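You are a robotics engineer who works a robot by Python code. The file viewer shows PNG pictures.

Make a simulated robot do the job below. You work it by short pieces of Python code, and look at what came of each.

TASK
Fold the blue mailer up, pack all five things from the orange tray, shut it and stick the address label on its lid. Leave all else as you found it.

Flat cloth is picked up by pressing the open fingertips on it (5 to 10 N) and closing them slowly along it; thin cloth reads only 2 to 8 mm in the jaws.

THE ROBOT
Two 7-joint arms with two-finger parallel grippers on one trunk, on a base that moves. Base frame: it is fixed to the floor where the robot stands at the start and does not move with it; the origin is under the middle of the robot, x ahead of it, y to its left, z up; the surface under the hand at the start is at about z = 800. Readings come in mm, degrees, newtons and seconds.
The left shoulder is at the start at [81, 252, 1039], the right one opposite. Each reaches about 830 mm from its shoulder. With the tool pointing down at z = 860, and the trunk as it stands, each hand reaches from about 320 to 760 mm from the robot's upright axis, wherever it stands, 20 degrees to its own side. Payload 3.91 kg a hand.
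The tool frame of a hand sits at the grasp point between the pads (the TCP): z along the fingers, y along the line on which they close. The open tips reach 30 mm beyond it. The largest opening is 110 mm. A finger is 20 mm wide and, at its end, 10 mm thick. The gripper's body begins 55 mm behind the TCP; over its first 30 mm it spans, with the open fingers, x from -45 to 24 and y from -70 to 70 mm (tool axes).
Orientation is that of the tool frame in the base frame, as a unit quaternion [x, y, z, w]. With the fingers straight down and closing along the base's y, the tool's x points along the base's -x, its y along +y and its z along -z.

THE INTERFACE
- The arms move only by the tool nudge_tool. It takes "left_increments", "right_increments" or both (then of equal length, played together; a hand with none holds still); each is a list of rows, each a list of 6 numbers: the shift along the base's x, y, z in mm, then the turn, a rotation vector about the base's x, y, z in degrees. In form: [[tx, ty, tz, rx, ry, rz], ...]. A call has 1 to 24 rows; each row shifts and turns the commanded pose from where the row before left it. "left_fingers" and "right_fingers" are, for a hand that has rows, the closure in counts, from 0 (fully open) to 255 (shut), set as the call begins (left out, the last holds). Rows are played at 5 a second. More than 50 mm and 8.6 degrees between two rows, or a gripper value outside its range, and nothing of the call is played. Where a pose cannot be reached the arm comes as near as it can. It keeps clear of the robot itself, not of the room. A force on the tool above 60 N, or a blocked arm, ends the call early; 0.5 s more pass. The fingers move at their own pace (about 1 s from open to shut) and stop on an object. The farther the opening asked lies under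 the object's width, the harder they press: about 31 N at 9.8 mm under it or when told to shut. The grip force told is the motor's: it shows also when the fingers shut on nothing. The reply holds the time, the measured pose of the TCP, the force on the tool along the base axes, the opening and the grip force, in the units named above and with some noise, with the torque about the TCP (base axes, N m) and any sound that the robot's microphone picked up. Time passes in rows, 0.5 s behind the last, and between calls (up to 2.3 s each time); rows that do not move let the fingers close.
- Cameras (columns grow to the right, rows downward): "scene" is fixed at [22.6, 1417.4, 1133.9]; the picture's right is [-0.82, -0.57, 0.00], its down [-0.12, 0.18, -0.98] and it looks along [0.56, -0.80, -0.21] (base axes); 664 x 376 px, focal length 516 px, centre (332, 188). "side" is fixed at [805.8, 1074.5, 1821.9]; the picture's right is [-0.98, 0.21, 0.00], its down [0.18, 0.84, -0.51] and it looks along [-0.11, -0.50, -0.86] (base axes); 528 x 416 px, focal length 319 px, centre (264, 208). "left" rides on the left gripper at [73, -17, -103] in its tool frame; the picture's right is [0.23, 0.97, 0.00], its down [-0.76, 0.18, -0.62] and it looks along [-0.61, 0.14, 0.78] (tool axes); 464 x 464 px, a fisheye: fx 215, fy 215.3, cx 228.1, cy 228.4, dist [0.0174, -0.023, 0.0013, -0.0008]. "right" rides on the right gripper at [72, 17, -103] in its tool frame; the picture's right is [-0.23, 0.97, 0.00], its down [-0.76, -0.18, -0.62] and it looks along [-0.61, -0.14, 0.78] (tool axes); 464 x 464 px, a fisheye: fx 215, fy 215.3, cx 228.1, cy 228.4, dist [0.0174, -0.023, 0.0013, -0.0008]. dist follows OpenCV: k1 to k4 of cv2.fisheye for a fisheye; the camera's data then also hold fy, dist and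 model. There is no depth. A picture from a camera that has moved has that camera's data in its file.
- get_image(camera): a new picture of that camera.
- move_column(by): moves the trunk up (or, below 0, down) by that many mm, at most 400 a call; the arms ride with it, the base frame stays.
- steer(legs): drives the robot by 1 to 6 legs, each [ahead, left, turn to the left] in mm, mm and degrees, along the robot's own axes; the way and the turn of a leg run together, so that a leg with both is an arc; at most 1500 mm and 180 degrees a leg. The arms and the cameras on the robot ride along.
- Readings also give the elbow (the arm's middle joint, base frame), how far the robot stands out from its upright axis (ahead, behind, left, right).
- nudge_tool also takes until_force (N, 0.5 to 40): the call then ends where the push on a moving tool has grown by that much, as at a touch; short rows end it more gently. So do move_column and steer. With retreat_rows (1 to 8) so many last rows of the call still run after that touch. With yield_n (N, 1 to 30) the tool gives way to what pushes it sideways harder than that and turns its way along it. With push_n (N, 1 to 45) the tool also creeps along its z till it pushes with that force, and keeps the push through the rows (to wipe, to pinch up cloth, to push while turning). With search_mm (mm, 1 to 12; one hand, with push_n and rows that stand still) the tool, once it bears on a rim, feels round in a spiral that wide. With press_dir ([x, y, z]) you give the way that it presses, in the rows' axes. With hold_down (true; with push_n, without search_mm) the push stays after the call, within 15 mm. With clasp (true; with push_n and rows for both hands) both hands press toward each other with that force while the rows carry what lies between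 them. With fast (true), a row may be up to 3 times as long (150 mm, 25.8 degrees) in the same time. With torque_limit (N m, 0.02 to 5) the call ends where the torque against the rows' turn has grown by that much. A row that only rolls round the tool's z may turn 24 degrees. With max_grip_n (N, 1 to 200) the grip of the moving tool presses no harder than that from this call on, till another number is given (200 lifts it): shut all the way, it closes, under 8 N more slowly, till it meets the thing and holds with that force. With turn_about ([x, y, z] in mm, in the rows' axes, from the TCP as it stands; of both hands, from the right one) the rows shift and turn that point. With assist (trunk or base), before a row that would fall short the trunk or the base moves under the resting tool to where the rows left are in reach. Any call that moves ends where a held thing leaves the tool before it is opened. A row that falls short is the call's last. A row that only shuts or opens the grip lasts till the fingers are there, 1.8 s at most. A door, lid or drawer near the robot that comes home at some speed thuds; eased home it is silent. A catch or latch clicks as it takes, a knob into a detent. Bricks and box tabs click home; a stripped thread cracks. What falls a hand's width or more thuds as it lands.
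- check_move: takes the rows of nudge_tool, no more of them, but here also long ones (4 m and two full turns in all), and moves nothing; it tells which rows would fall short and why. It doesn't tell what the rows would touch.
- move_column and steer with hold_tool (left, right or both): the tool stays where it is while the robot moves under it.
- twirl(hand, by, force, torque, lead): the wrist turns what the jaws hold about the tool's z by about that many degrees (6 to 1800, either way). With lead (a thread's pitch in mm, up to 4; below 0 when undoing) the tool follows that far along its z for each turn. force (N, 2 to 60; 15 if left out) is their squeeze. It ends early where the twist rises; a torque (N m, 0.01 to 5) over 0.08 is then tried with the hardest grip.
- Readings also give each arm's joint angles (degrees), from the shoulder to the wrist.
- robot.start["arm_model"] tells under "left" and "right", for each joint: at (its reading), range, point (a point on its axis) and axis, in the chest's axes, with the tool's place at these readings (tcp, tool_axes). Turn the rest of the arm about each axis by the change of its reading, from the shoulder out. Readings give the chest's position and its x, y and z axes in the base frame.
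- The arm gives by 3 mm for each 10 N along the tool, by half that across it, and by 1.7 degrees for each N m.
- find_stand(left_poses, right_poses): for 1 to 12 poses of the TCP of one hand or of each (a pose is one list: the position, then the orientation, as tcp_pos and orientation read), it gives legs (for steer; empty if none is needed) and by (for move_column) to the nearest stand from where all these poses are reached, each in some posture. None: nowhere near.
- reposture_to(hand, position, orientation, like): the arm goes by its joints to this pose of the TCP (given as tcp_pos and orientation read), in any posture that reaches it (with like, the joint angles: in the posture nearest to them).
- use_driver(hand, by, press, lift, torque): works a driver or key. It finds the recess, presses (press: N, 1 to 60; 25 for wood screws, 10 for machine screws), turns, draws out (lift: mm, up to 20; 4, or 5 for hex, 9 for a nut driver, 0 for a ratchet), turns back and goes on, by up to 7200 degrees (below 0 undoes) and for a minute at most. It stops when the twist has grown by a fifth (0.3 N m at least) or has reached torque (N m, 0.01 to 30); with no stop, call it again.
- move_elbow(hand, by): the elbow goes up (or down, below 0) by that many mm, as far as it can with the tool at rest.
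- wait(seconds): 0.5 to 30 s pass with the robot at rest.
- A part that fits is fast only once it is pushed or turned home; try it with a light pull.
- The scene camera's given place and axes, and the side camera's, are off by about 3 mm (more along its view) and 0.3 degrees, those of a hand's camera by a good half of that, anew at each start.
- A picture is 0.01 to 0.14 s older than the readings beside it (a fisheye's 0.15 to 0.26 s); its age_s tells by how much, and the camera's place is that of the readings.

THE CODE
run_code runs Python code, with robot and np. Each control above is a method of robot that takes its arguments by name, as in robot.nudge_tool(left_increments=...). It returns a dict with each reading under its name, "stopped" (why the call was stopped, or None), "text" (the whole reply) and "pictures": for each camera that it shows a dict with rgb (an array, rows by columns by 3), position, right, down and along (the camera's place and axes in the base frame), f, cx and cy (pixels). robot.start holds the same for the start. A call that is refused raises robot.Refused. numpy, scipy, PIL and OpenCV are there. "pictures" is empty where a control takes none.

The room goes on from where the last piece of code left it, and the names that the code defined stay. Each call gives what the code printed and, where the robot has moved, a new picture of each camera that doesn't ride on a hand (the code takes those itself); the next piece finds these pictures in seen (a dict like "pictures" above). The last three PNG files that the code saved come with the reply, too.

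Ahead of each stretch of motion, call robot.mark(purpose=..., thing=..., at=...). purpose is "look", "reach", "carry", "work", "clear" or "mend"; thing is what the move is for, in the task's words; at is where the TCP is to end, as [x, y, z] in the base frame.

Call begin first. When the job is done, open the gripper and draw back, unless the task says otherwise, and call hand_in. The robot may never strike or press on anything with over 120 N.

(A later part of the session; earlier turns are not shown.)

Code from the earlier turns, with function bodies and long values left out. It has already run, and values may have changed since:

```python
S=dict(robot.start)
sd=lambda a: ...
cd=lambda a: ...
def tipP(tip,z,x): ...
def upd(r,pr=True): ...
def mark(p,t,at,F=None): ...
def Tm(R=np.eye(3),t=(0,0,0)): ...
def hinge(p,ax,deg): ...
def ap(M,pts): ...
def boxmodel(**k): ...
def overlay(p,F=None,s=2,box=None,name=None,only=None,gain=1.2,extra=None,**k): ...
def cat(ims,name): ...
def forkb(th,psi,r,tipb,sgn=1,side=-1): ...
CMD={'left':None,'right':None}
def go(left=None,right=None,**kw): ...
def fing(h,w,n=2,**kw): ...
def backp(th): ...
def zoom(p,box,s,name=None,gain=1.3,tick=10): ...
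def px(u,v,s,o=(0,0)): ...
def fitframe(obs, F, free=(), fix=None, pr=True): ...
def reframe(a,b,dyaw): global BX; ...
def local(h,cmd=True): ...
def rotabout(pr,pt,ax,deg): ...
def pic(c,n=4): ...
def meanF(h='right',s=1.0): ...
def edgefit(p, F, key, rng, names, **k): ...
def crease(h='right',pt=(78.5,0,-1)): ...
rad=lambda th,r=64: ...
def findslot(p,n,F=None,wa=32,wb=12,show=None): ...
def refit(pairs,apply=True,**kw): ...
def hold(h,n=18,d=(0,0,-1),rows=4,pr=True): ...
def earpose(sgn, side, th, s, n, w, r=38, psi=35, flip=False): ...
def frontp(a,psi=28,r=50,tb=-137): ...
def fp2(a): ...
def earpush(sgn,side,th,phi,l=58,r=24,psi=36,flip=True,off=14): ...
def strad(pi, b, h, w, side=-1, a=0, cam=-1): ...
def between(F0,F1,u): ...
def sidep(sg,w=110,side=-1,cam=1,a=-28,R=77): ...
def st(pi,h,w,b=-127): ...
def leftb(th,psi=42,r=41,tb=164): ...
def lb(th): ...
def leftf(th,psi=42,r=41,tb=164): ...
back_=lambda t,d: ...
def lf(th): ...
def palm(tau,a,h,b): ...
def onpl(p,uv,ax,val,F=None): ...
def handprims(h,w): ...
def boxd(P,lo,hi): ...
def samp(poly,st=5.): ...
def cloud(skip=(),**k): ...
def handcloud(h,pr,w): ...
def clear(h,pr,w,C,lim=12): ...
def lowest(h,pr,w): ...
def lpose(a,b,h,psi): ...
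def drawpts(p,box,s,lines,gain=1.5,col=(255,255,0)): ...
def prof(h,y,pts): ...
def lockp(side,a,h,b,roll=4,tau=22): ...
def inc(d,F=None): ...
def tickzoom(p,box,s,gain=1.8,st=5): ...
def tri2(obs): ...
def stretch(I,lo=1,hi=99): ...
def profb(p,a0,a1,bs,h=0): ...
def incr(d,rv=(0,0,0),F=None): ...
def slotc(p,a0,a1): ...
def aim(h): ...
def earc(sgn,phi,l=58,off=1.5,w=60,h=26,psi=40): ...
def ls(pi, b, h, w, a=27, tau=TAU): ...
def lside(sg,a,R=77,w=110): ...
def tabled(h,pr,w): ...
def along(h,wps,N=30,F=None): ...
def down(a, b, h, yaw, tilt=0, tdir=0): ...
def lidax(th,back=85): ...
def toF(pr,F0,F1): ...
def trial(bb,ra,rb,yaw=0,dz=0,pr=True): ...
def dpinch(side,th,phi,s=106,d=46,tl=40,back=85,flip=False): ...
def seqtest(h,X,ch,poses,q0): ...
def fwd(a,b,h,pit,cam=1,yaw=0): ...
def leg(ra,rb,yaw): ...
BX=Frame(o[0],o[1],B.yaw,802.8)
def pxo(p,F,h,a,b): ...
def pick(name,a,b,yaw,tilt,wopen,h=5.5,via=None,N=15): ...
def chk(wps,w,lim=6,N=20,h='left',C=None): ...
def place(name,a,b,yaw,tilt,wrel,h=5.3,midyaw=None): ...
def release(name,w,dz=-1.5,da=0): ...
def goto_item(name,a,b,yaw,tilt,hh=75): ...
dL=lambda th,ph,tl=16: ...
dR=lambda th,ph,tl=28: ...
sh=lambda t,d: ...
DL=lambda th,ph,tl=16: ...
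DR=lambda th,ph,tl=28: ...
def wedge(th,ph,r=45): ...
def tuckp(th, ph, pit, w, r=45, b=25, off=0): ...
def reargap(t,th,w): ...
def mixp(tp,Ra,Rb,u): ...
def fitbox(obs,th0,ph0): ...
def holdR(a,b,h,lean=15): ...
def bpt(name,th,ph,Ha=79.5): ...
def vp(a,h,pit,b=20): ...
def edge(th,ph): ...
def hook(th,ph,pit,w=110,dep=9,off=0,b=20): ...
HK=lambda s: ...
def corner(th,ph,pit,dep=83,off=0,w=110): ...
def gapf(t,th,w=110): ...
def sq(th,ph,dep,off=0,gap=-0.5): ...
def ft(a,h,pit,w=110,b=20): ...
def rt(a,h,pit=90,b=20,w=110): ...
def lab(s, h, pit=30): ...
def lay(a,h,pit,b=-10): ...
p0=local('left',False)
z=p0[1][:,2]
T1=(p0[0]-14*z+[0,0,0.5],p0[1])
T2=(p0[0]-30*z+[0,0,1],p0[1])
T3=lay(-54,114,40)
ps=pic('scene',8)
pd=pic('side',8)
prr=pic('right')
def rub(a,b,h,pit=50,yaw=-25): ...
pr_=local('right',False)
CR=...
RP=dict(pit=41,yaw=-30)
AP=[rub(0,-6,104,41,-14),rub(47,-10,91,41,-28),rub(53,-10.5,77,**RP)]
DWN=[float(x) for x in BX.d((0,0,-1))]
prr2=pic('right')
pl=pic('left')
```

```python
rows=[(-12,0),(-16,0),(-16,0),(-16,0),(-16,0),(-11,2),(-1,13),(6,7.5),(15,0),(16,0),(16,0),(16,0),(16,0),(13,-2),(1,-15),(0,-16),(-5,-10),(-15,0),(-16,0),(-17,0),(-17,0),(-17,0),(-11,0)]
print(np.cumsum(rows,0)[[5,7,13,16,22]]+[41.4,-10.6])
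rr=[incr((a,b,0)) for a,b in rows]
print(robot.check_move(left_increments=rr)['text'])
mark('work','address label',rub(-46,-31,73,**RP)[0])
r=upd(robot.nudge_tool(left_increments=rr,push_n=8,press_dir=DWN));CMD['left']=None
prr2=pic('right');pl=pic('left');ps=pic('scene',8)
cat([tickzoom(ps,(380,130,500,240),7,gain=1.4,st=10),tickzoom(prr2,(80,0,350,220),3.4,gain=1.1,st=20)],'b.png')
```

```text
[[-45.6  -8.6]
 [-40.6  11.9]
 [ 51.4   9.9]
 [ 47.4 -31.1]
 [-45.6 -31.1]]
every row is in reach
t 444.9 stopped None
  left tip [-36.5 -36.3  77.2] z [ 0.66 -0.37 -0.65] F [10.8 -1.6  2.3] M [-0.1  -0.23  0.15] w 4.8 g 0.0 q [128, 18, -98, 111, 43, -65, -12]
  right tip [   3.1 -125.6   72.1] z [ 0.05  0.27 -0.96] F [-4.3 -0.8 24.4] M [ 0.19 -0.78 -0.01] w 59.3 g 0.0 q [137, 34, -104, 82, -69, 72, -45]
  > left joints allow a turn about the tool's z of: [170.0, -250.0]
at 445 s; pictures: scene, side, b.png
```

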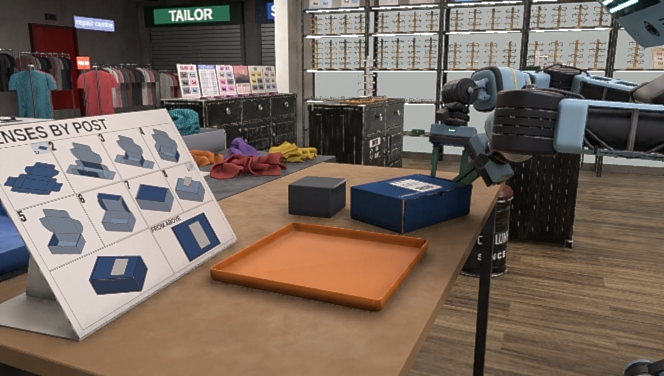

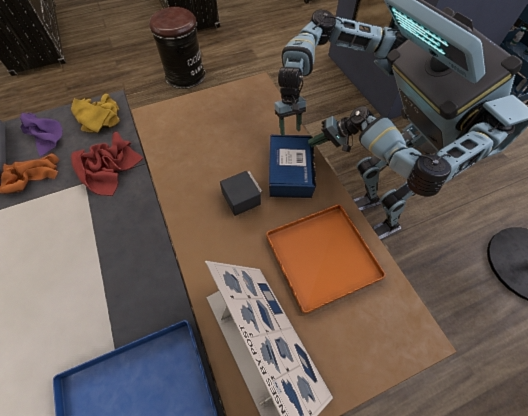

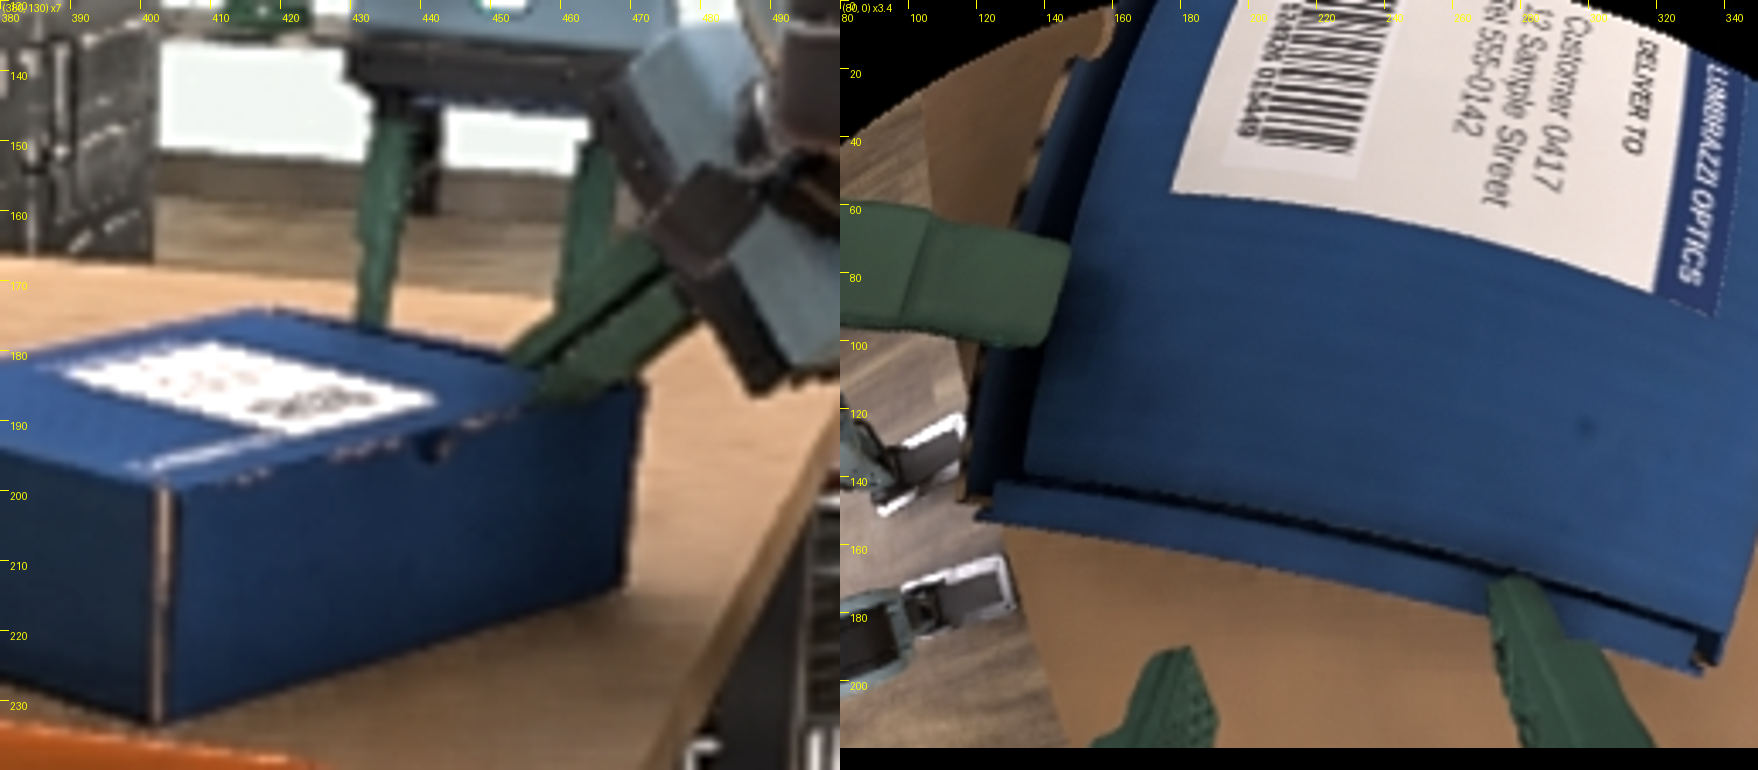

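```python
p0=local('left',False)
T1=(p0[0]+[1,0,10],p0[1]);T2=(p0[0]+[8,8,34],p0[1])
mark('mend','address label',T2[0])
r=go(left=[T1,T2],n=5)
pl=pic('left');ps=pic('scene',8);pd=pic('side',8);prr=pic('right')
cat([tickzoom(ps,(280,140,500,240),4.5,gain=1.5,st=10),tickzoom(pd,(210,115,345,220),6,gain=1.5,st=10)],'a.png')
cat([tickzoom(pl,(100,20,380,280),3.2,gain=1.5,st=20),tickzoom(prr,(80,0,380,260),3.2,gain=1.5,st=20)],'b.png')
```

```text
t 446.4 stopped None
  left tip [-36.2 -29.1 110. ] z [ 0.65 -0.38 -0.66] F [-0.  -0.6 -0.1] M [ 0.02  0.02 -0.01] w 6.1 g 0.1 q [131, 19, -96, 111, 49, -65, -16]
  right tip [   3.  -125.6   72.2] z [ 0.05  0.27 -0.96] F [-1.7 -1.2 23.6] M [ 0.17 -0.86 -0.04] w 59.7 g 0.1 q [137, 34, -104, 82, -69, 72, -45]
  > left joints allow a turn about the tool's z of: [190.0, -250.0]
at 446 s; pictures: scene, side, a.png, b.png
```

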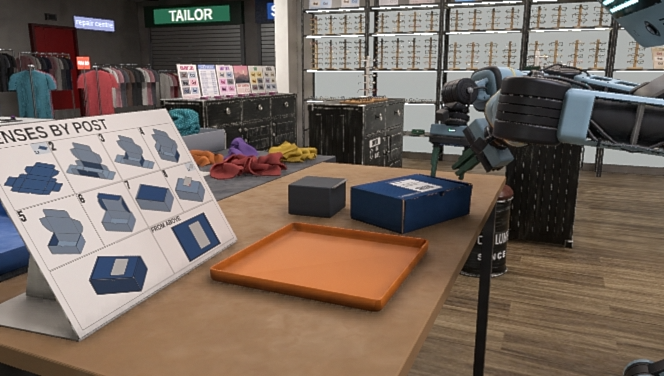

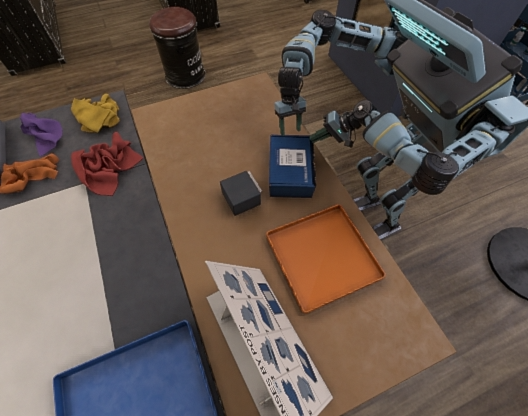

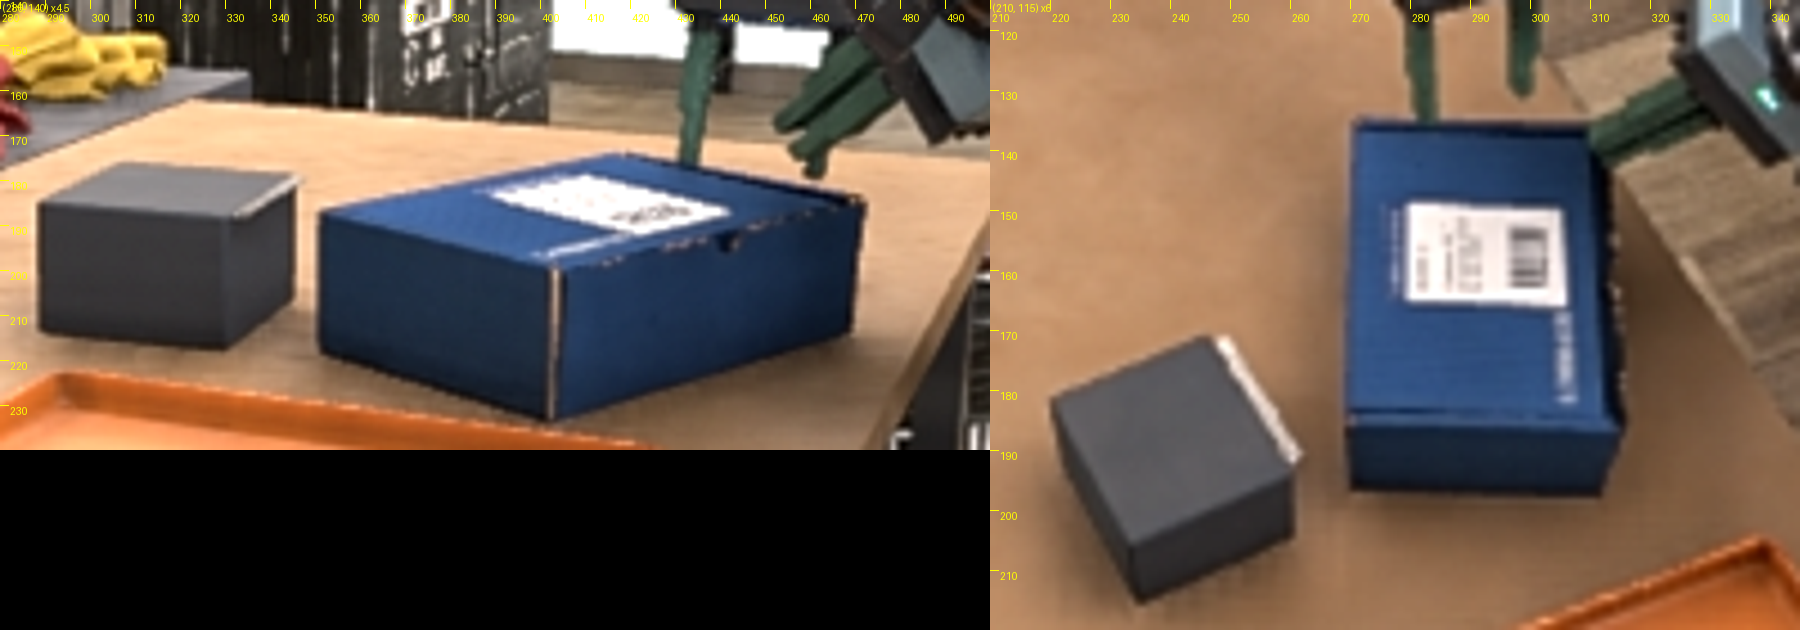

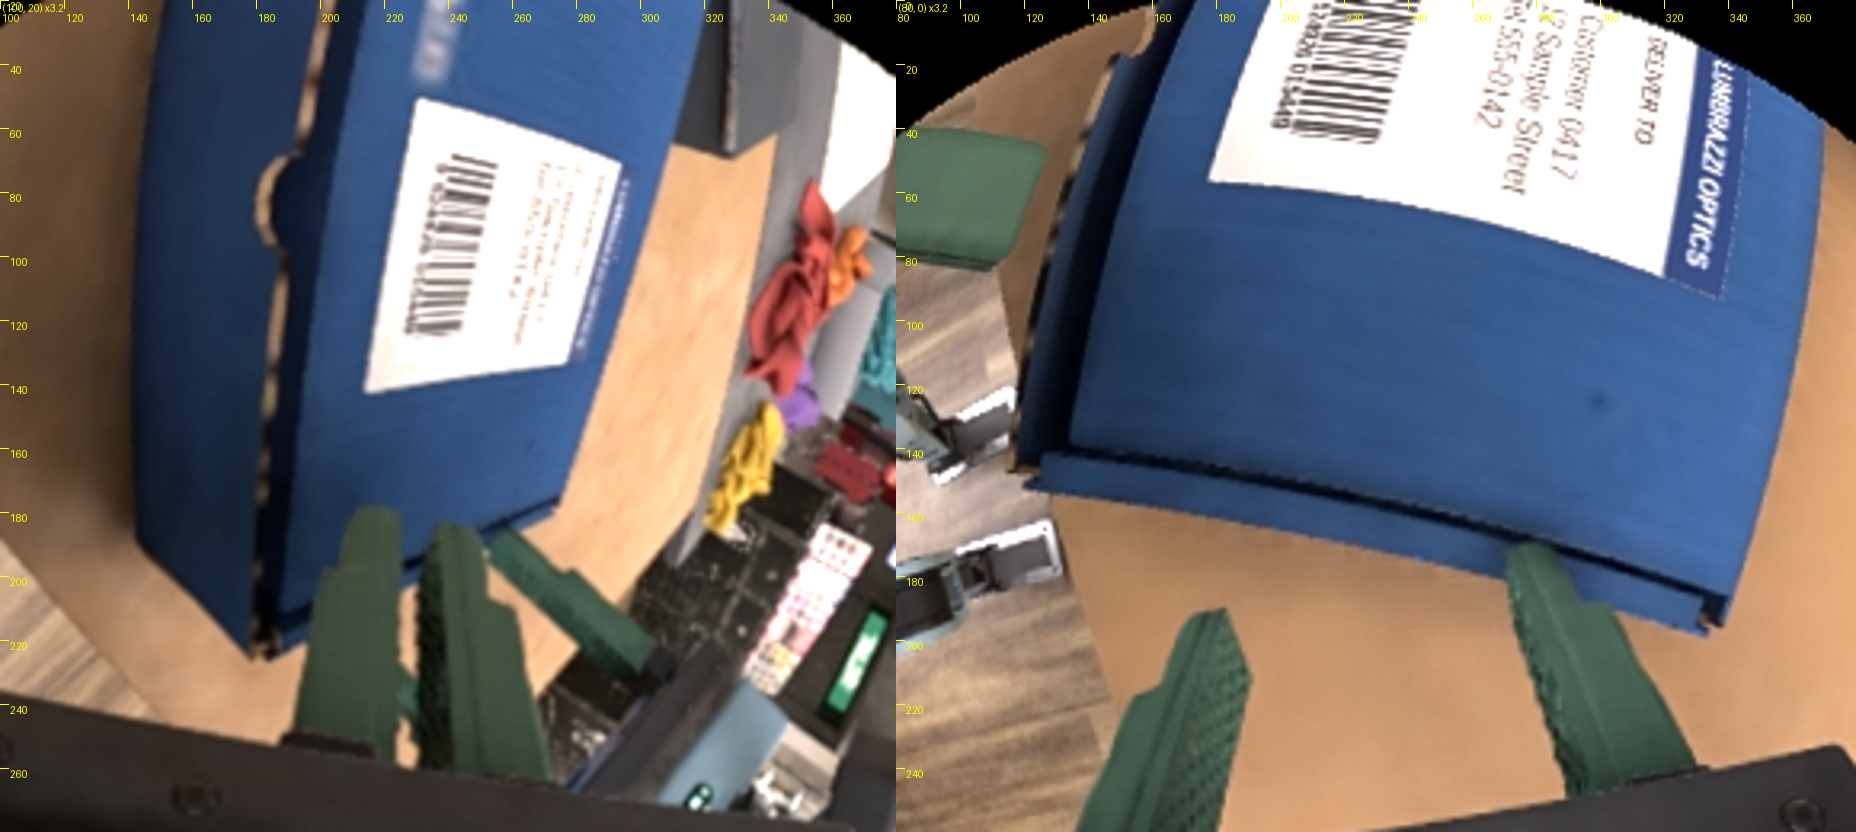

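```python
T_=lambda *o:BX.l(tri2(list(o)))
Q=dict(labNR=T_((pl,(213.7,143)),(prr,(177.8,56.7)),(pd,(305.7,149.8)),(ps,(440.7,187))),labNL=T_((pl,(230.5,50.3)),(pd,(306.3,166.3)),(ps,(420,192.3))),
 labFR=T_((pl,(282,133)),(prr,(338,93)),(pd,(276.3,148.5))),lidFR=T_((pl,(186.5,212)),(prr,(134.5,139))),lidBR=T_((pl,(275,176)),(prr,(340,187))),
 wallFR=T_((pl,(186,226.5)),(prr,(119.5,151.5))),frontR=T_((pl,(179.5,225.5)),(prr,(115,146.5))))
for k,v in Q.items(): print(k,v.round(1))
print('front bottom R',onpl(pl,(143,189),2,-2.8).round(1))
u_=Q['labFR']-Q['labNR'];print('yaw',np.degrees(np.arctan2(u_[1],u_[0])).round(1),'len',np.linalg.norm(u_).round(1),'slope',np.degrees(np.arcsin(u_[2]/np.linalg.norm(u_))).round(1))
```

```text
labNR [ -8.  -18.2  72.7]
labNL [24.6 51.6 71.5]
labFR [ 92.1 -66.6  77.9]
lidFR [-53.5 -68.6  68.9]
lidBR [  85.1 -136.1   74.8]
wallFR [-63.7 -74.1  76.8]
frontR [-67.7 -69.   74.5]
front bottom R [-63.2 -75.8  -2.8]
yaw -25.8 len 111.4 slope 2.6
at 446 s; pictures: none, as the robot has not moved
```

```python
nR=onpl(prr,(177.8,56.7),2,71.0);fR=onpl(prr,(338,93),2,75.0);print(nR.round(1),fR.round(1),np.linalg.norm(fR-nR).round(1))
YW=-26.;ex=np.array([cd(YW),sd(YW),0]);eyy=np.array([-sd(YW),cd(YW),0])
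c0=(nR+fR)/2+37.7*eyy-57*ex;c0[2]=0
def prs(s,dh): P_=c0+s*ex;return down(P_[0],P_[1],71.0+0.036*s+dh,YW,2.2,YW)
CMD['right']=aim('right')
pr_=local('right',False)
RA=[(pr_[0]+[0,0,16],pr_[1]),down(50,-85,112,-58,7,90),prs(103,14),prs(103,5)]
LA=[lay(-60,135,44,b=20),lay(-90,170,50,b=110),lay(-100,190,55,b=190)]
LA=[fwd(-62,15,135,44,yaw=-24),fwd(-92,110,170,50,yaw=-12),fwd(-100,190,190,55,yaw=0)]
print(prs(103,0)[0].round(1),prs(20,0)[0].round(1))
La=along('left',LA,20);Ra=along('right',RA,20)
from scipy.spatial import cKDTree
print([int(cKDTree(handcloud('left',a,60)).query(handcloud('right',b,50))[0].min()) for a,b in zip(La,Ra)])
print([round(float(handcloud('right',b,50)[:,2].min())) for b in Ra])
go(left=LA,right=RA,dry=True)
go(right=RA+[prs(20,5)],left=LA,dry=True)
```

```text
[ -6.7 -18.5  71. ] [ 96.7 -66.4  75. ] 114.1
[101.9 -28.2 104.7] [ 27.3   8.2 101.7]
[50, 65, 70, 74, 79, 84, 88, 92, 97, 102, 107, 112, 117, 122, 127, 131, 135, 140, 145, 152, 161]
[62, 82, 88, 93, 97, 100, 103, 105, 107, 108, 109, 109, 109, 108, 107, 105, 103, 100, 96, 91, 79]
11 rows right hand would fall short: row 10 (row 10: the arm is stretched; short by 12.0 mm and 6.0 degrees; no clear posture reaches the last pose from here; it does with the base 100.0 mm ahead and 0.0 to the left; it does with the tool turned by [29.0, -8.0, 1.0] degrees about the base axes; with assist the robot looks for a place from which the rows are in reach)
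13 rows right hand would fall short: row 9, 10 (row 9: the arm is stretched; short by 6.0 mm and 2.0 degrees; another posture of the arm reaches the last pose; with assist the robot looks for a place from which the rows are in reach)
at 446 s; pictures: scene, side
```

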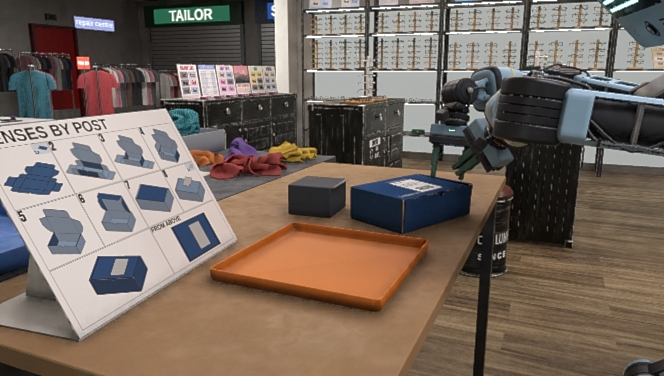

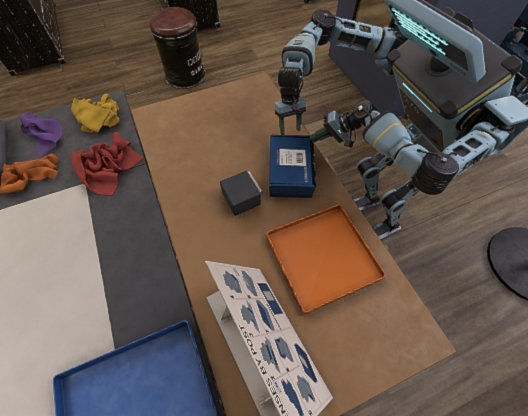

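```python
Wl=[onpl(prr,uv,2,74) for uv in ((121,152),(333,198),(125,141),(333,186.5))];print(np.round(Wl,1))
Ll=[onpl(pl,uv,2,hh) for uv,hh in (((213.7,143),71),((230.5,50.3),71),((282,133),75))];print(np.round(Ll,1))
wc=np.mean(Wl,0);d_=Wl[1]+Wl[3]-Wl[0]-Wl[2];YW=float(np.degrees(np.arctan2(d_[1],d_[0])));print(wc.round(1),YW)
ex=np.array([cd(YW),sd(YW),0]);eyy=np.array([-sd(YW),cd(YW),0]);up=np.array([0,0,1.])
def hold2(dh,lean=28):
    z=eyy*sd(lean)-up*cd(lean);x=eyy*cd(lean)+up*sd(lean);return tipP(wc+10*x+dh*up,z,x)
n0=(Ll[0]+Ll[1])/2;n0[2]=0
def rb(s,t,dh): P_=n0+s*ex+t*eyy;return rub(P_[0],P_[1],71+0.036*s+dh,41,YW)
CMD['right']=aim('right');pr_=local('right',False)
RA=[(pr_[0]+[0,0,12],pr_[1]),hold2(12),hold2(2)]
LA=[rb(50,15,28),rb(102,22,12),rb(107,22,2)]
La=along('left',LA,16);Ra=along('right',RA,16)
print([int(cKDTree(handcloud('left',a,6)).query(handcloud('right',b,110))[0].min()) for a,b in zip(La,Ra)])
HR=cKDTree(handcloud('right',hold2(0),110))
print([int(HR.query(handcloud('left',rb(s,-22,dh),6))[0].min()) for s,dh in ((107,12),(107,0),(80,0),(50,12),(20,0))])
print([round(float(handcloud('right',b,110)[:,2].min())) for b in Ra],hold2(0)[0].round(1))
go(left=LA,right=RA,dry=True)
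go(left=LA+[rb(8,22,0),rb(60,0,14),rb(107,-22,2),rb(8,-22,0)],right=RA,dry=True)
```

```text
[[ -63.7  -74.4   74. ]
 [  80.7 -142.9   74. ]
 [ -58.1  -67.8   74. ]
 [  81.4 -134.1   74. ]]
[[ -7.4 -20.9  71. ]
 [ 25.8  48.4  71. ]
 [ 93.4 -68.   75. ]]
[  10.  -104.8   74. ] -25.395219970688146
[59, 50, 44, 41, 39, 38, 38, 39, 40, 41, 41, 41, 42, 42, 45, 48, 48]
[3, 14, 15, 21, 47]
[61, 74, 79, 79, 80, 81, 81, 82, 82, 83, 83, 84, 84, 85, 85, 86, 76] [   7.8 -109.6  105.2]
6 rows every row is in reach
15 rows every row is in reach
at 446 s; pictures: scene, side
```

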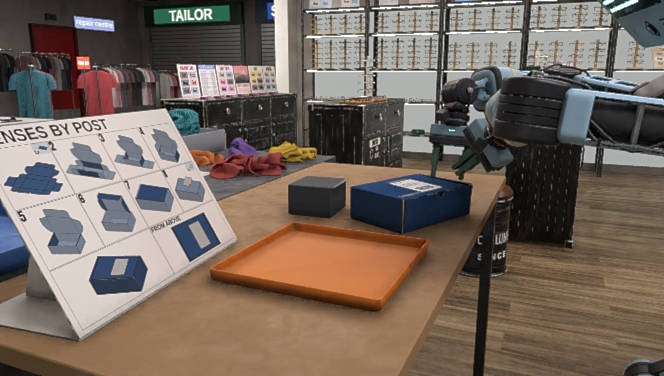

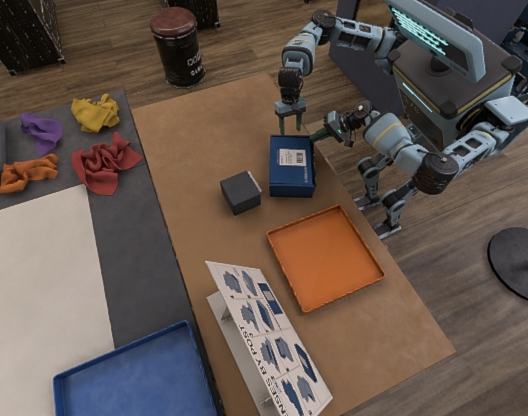

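```python
wc=wc-1.5*eyy
def rb(s,t,dh,dy=-6): P_=n0+s*ex+t*eyy;return rub(P_[0],P_[1],71+0.036*s+dh,41,YW+dy)
LN=35
HR=cKDTree(handcloud('right',hold2(0,LN),110))
print([int(HR.query(handcloud('left',rb(s,-22,dh),6))[0].min()) for s,dh in ((107,8),(107,0),(80,0),(50,10),(20,0))])
RA=[hold2(12,LN),hold2(1.5,LN)];LA=[rb(100,22,12),rb(106,22,3)]
go(left=[rb(30,5,30)]+LA+[rb(8,22,0),rb(60,0,10),rb(106,-22,2),rb(8,-22,0)],right=[(pr_[0]+[0,0,12],pr_[1])]+RA,dry=True)
mark('mend','mailer',RA[-1][0])
r=go(left=[rb(30,5,32)],right=[(pr_[0]+[0,0,12],pr_[1])],n=3,pr=False)
r=go(left=LA,right=RA,rw=110,n=8)
r=hold('right',30,rows=5)
prr=pic('right');pl=pic('left');pd=pic('side',8)
cat([tickzoom(prr,(60,0,420,280),2.7,gain=1.4,st=20),tickzoom(pd,(250,105,345,205),7.5,gain=1.5,st=10)],'b.png')
```

```text
[28, 32, 32, 38, 58]
15 rows every row is in reach
t 450.5 stopped None
  left tip [117.3 -15.8  86. ] z [ 0.64 -0.4  -0.66] F [ 0.3  0.9 -0.6] M [ 0.01  0.01 -0.02] w 6.1 g 0.0 q [127, 14, -96, 76, 63, -46, -46]
  right tip [ 11.3 -99.3  81.1] z [ 0.24  0.53 -0.82] F [-0.6  0.2 14.7] M [ 0.05 -0.21 -0.01] w 109.6 g 0.2 q [134, 43, -101, 94, -71, 52, -19]
  > left joints allow a turn about the tool's z of: [140.0, -270.0]
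  > right joints allow a turn about the tool's z of: [220.0, -150.0]
t 451.8 stopped None
  left tip [114.6 -17.7  87. ] z [ 0.64 -0.4  -0.66] F [-1.5  0.1  0.2] M [0.01 0.01 0.04] w 6.1 g 0.2 q [127, 14, -96, 76, 63, -46, -46]
  right tip [ 11.6 -98.7  81. ] z [ 0.24  0.53 -0.81] F [-1.  -0.4 29.7] M [ 0.24 -0.08  0.13] w 109.6 g 0.0 q [134, 43, -101, 94, -71, 51, -20]
  > right joints allow a turn about the tool's z of: [220.0, -150.0]
at 452 s; pictures: scene, side, b.png
```

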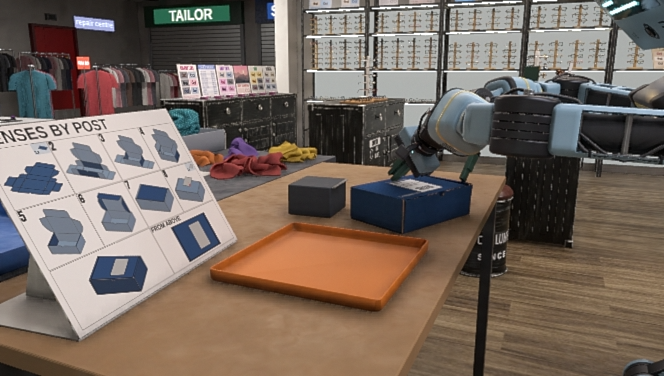

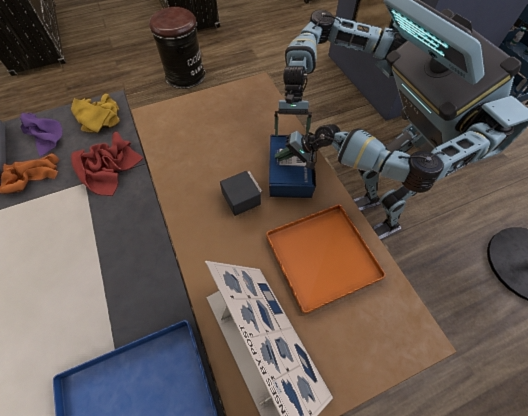

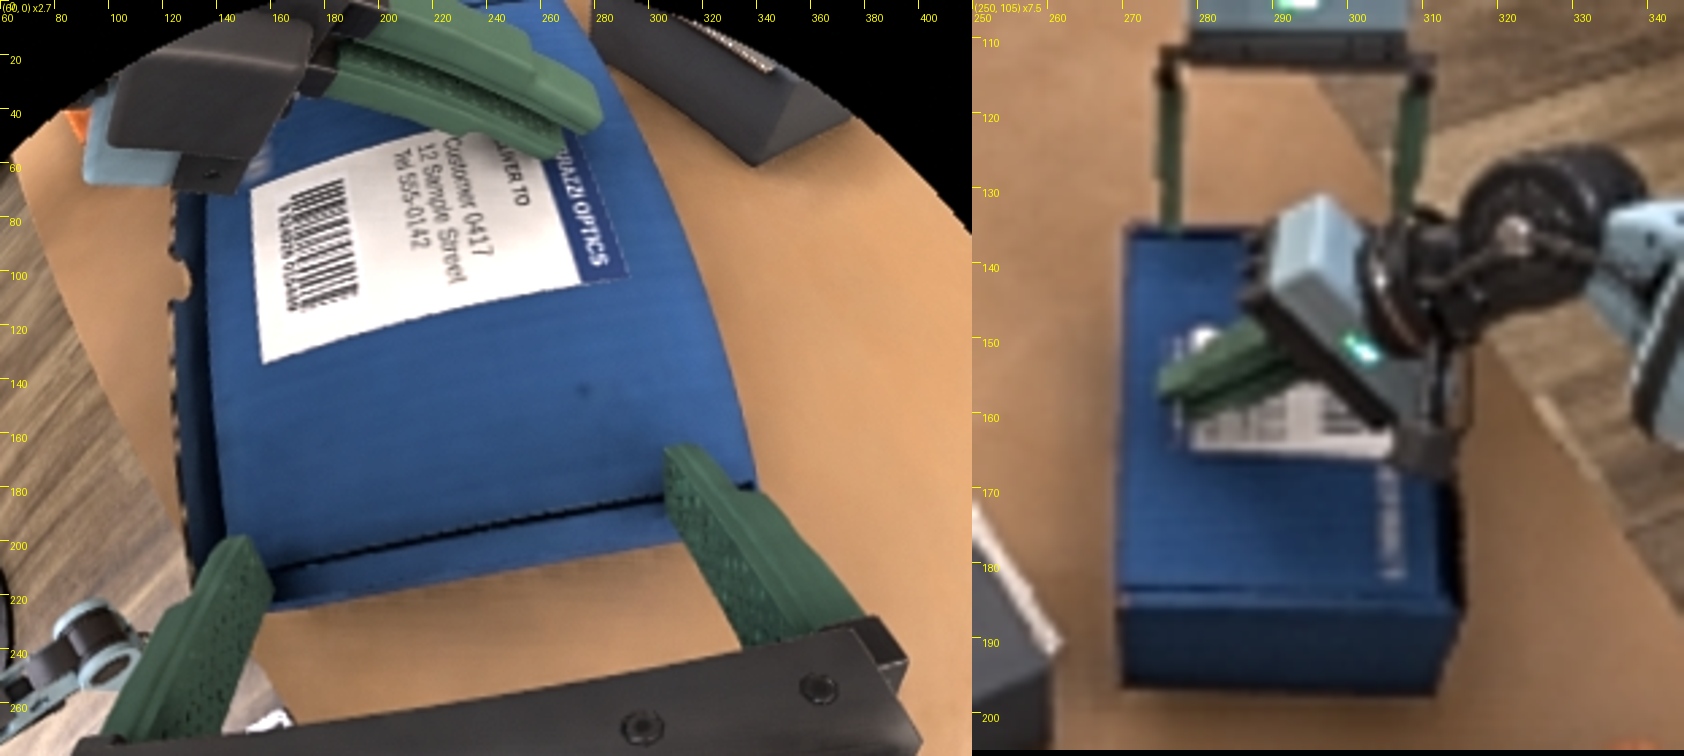

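```python
def cpt():
    p,R=local('left',False);y=R[:,1]*np.sign(R[2,1]);c=p+30*R[:,2]-13*y-n0;return np.array([c@ex,c@eyy,c[2]])
c=cpt();print(c.round(1))
rr=[incr((106-c[0])*ex+(23-c[1])*eyy)]+[[0]*6]*3+[incr(-d*ex) for d in (6,10,11,11,11,11,11,11,10,8)]
mark('work','address label',rb(6,23,0)[0])
r=upd(robot.nudge_tool(left_increments=rr,push_n=9,press_dir=DWN));CMD['left']=None;print(cpt().round(1))
prr=pic('right');pd=pic('side',8)
cat([tickzoom(prr,(60,0,420,280),2.7,gain=1.4,st=20),tickzoom(pd,(250,105,345,205),7.5,gain=1.5,st=10)],'b.png')
```

```text
[100.1  17.7  77.2]
t 455.1 stopped None
  left tip [34.7 29.2 80.5] z [ 0.65 -0.4  -0.65] F [ 5.5 -1.9  7.4] M [-0.1  -0.24 -0.01] w 4.6 g 0.0 q [126, 27, -95, 103, 51, -53, -31]
  right tip [ 11.5 -98.7  81. ] z [ 0.24  0.53 -0.81] F [-1.6  0.3 28.6] M [ 0.26 -0.08  0.12] w 109.6 g 0.1 q [134, 43, -101, 94, -71, 51, -20]
  > left joints allow a turn about the tool's z of: [200.0, -270.0]
[ 8.  25.9 70.6]
at 455 s; pictures: scene, side, b.png
```

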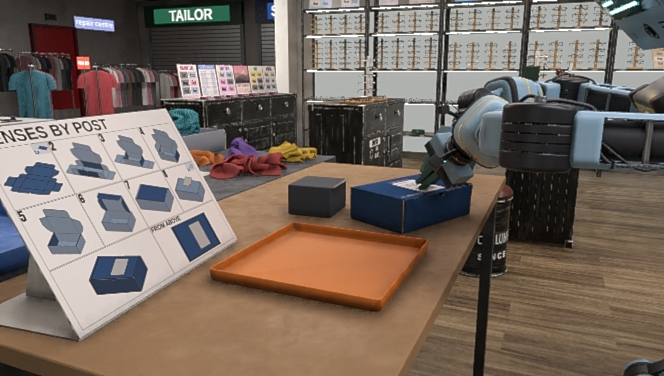

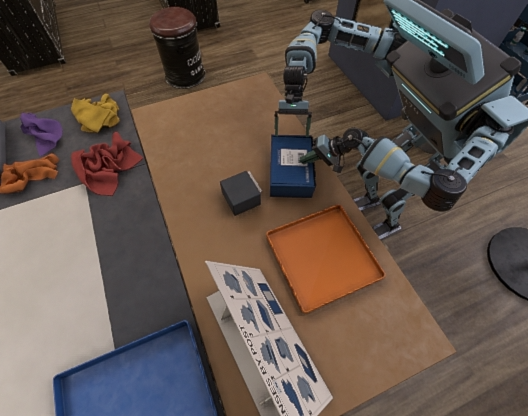

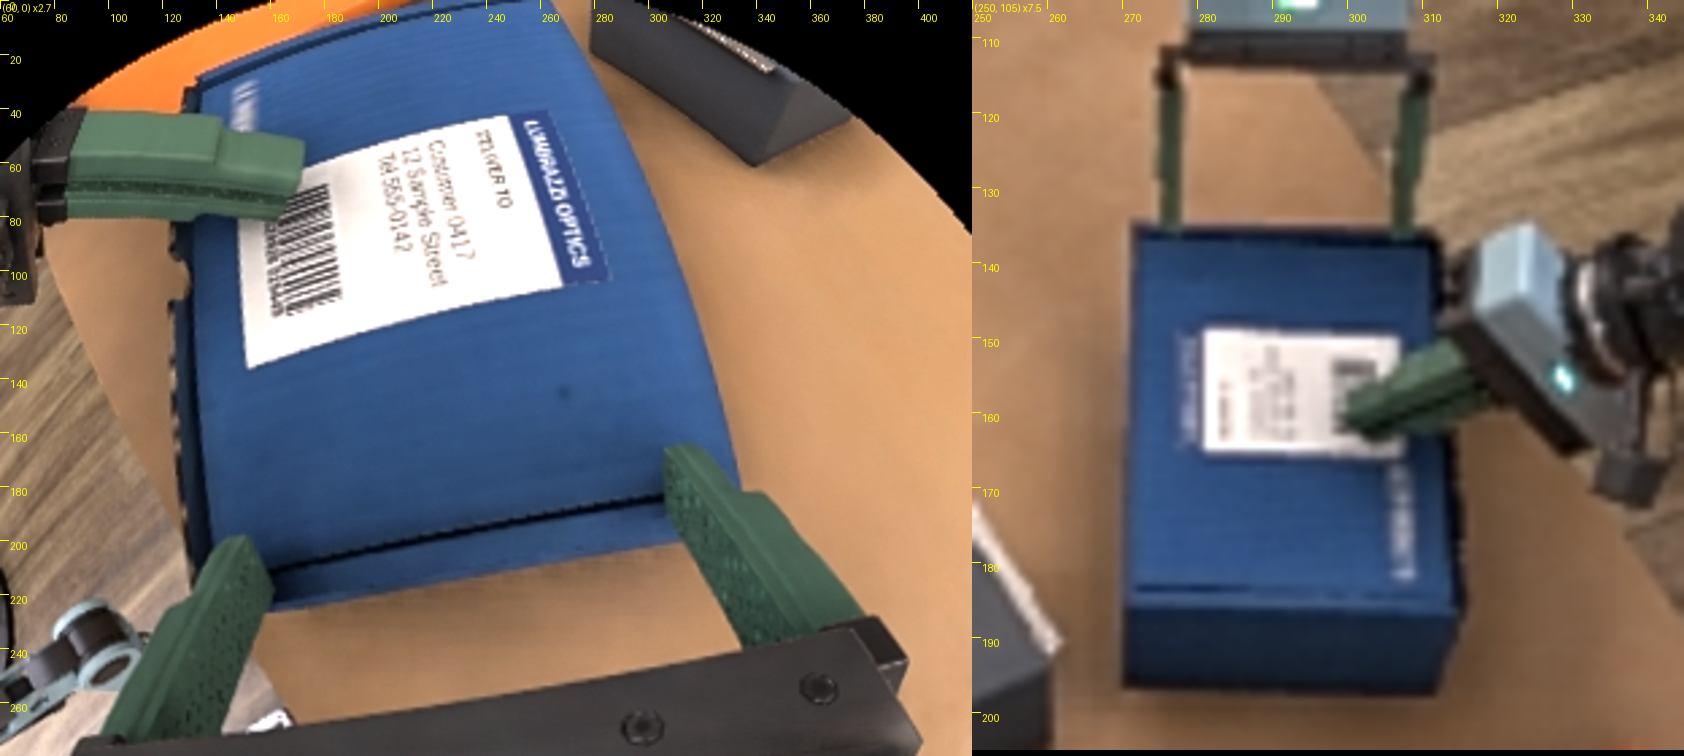

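```python
CMD['left']=aim('left')
AP=[rb(12,23,9),rb(55,0,14),rb(99,-21,10),rb(104,-23,3)]
mark('reach','address label',AP[-1][0])
r=go(left=AP,n=8,pr=False);c=cpt();print(c.round(1),S['left_contact_force'])
rr=[incr((104-c[0])*ex+(-23-c[1])*eyy)]+[[0]*6]*3+[incr(-d*ex) for d in (6,10,11,11,11,11,11,11,10,8)]
mark('work','address label',rb(4,-23,0)[0])
r=upd(robot.nudge_tool(left_increments=rr,push_n=9,press_dir=DWN));CMD['left']=None;print(cpt().round(1))
prr=pic('right');pd=pic('side',8)
cat([tickzoom(prr,(60,0,420,280),2.7,gain=1.4,st=20),tickzoom(pd,(250,105,345,205),7.5,gain=1.5,st=10)],'b.png')
```

```text
[101.4 -24.5  75.1] [-2.7, -0.8, 2.7]
t 460.9 stopped None
  left tip [ 15.6 -13.4  82. ] z [ 0.65 -0.39 -0.65] F [ 6.3 -3.9  7.4] M [-0.17 -0.32 -0.07] w 4.2 g 0.1 q [125, 22, -93, 103, 48, -59, -27]
  right tip [ 11.5 -98.8  81. ] z [ 0.25  0.54 -0.81] F [-1.3  1.3 30.3] M [ 0.31 -0.1   0.15] w 109.6 g 0.0 q [134, 43, -101, 94, -71, 51, -20]
  > left joints allow a turn about the tool's z of: [210.0, -260.0]
[  9.  -20.8  72.1]
at 461 s; pictures: scene, side, b.png
```

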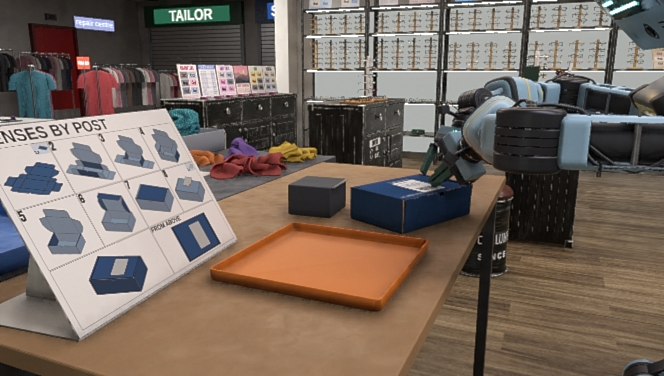

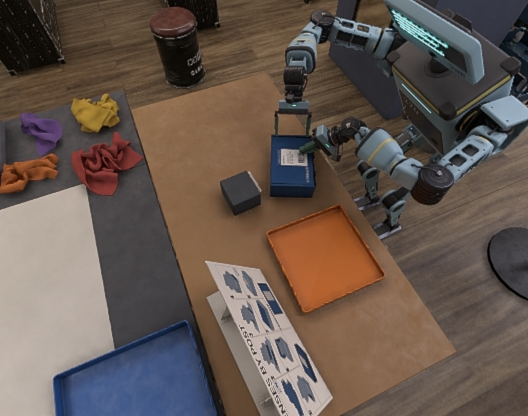

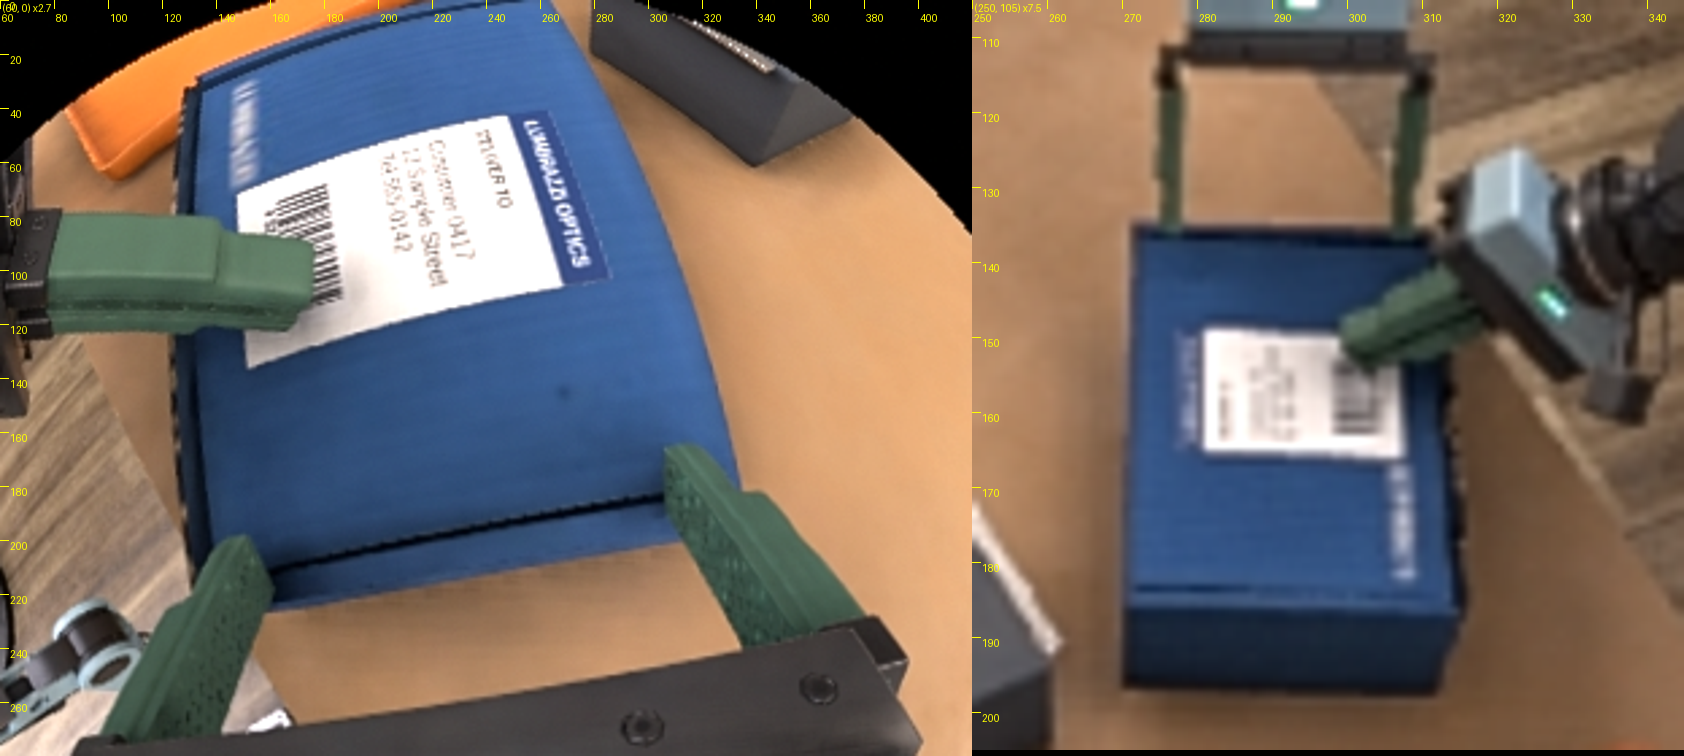

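```python
CMD['left']=aim('left');CMD['right']=aim('right')
pL=local('left',False);pR=local('right',False)
L1=[(pL[0]+[0,0,14],pL[1]),(pL[0]+[-8,12,55],pL[1])];R1=[(pR[0]+[0,0,10],pR[1]),(pR[0]+[-6,-18,48],pR[1])]
L2=[fwd(-55,150,225,55,yaw=-12)];R2=[(pR[0]+[-55,-135,125],pR[1])]
go(left=L1+L2,right=R1+R2,dry=True)
mark('clear','mailer',L2[0][0])
r=go(left=L1,right=R1,n=4,pr=False)
r=go(left=L2,right=R2,lw=110,n=7,max_grip_n=200)
ps=pic('scene',8);pd=pic('side',8);pl=pic('left');prr=pic('right')
cat([tickzoom(ps,(335,160,485,245),6.5,gain=1.7,st=10),tickzoom(pd,(255,125,330,205),8,gain=1.6,st=10)],'a.png')
cat([zoom(pl,(0,0,464,464),1.9,gain=1.4),zoom(prr,(0,0,464,464),1.9,gain=1.4)],'b.png')
```

```text
8 rows every row is in reach
t 464.8 stopped None
  left tip [-57.7 151.9 218.4] z [ 0.56 -0.12 -0.82] F [0.7 0.6 0.7] M [-0.02 -0.04  0.  ] w 109.9 g 0.0 q [143, 40, -83, 116, 81, -86, -25]
  right tip [ -46.9 -237.1  193.3] z [ 0.23  0.52 -0.82] F [ 0.3  0.4 -0.6] M [-0.01 -0.01  0.01] w 110.1 g 0.1 q [143, 63, -93, 99, -62, 73, -28]
  > left joints allow a turn about the tool's z of: [140.0, -200.0]
  > right joints allow a turn about the tool's z of: [210.0, -140.0]
at 465 s; pictures: scene, side, a.png, b.png
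```

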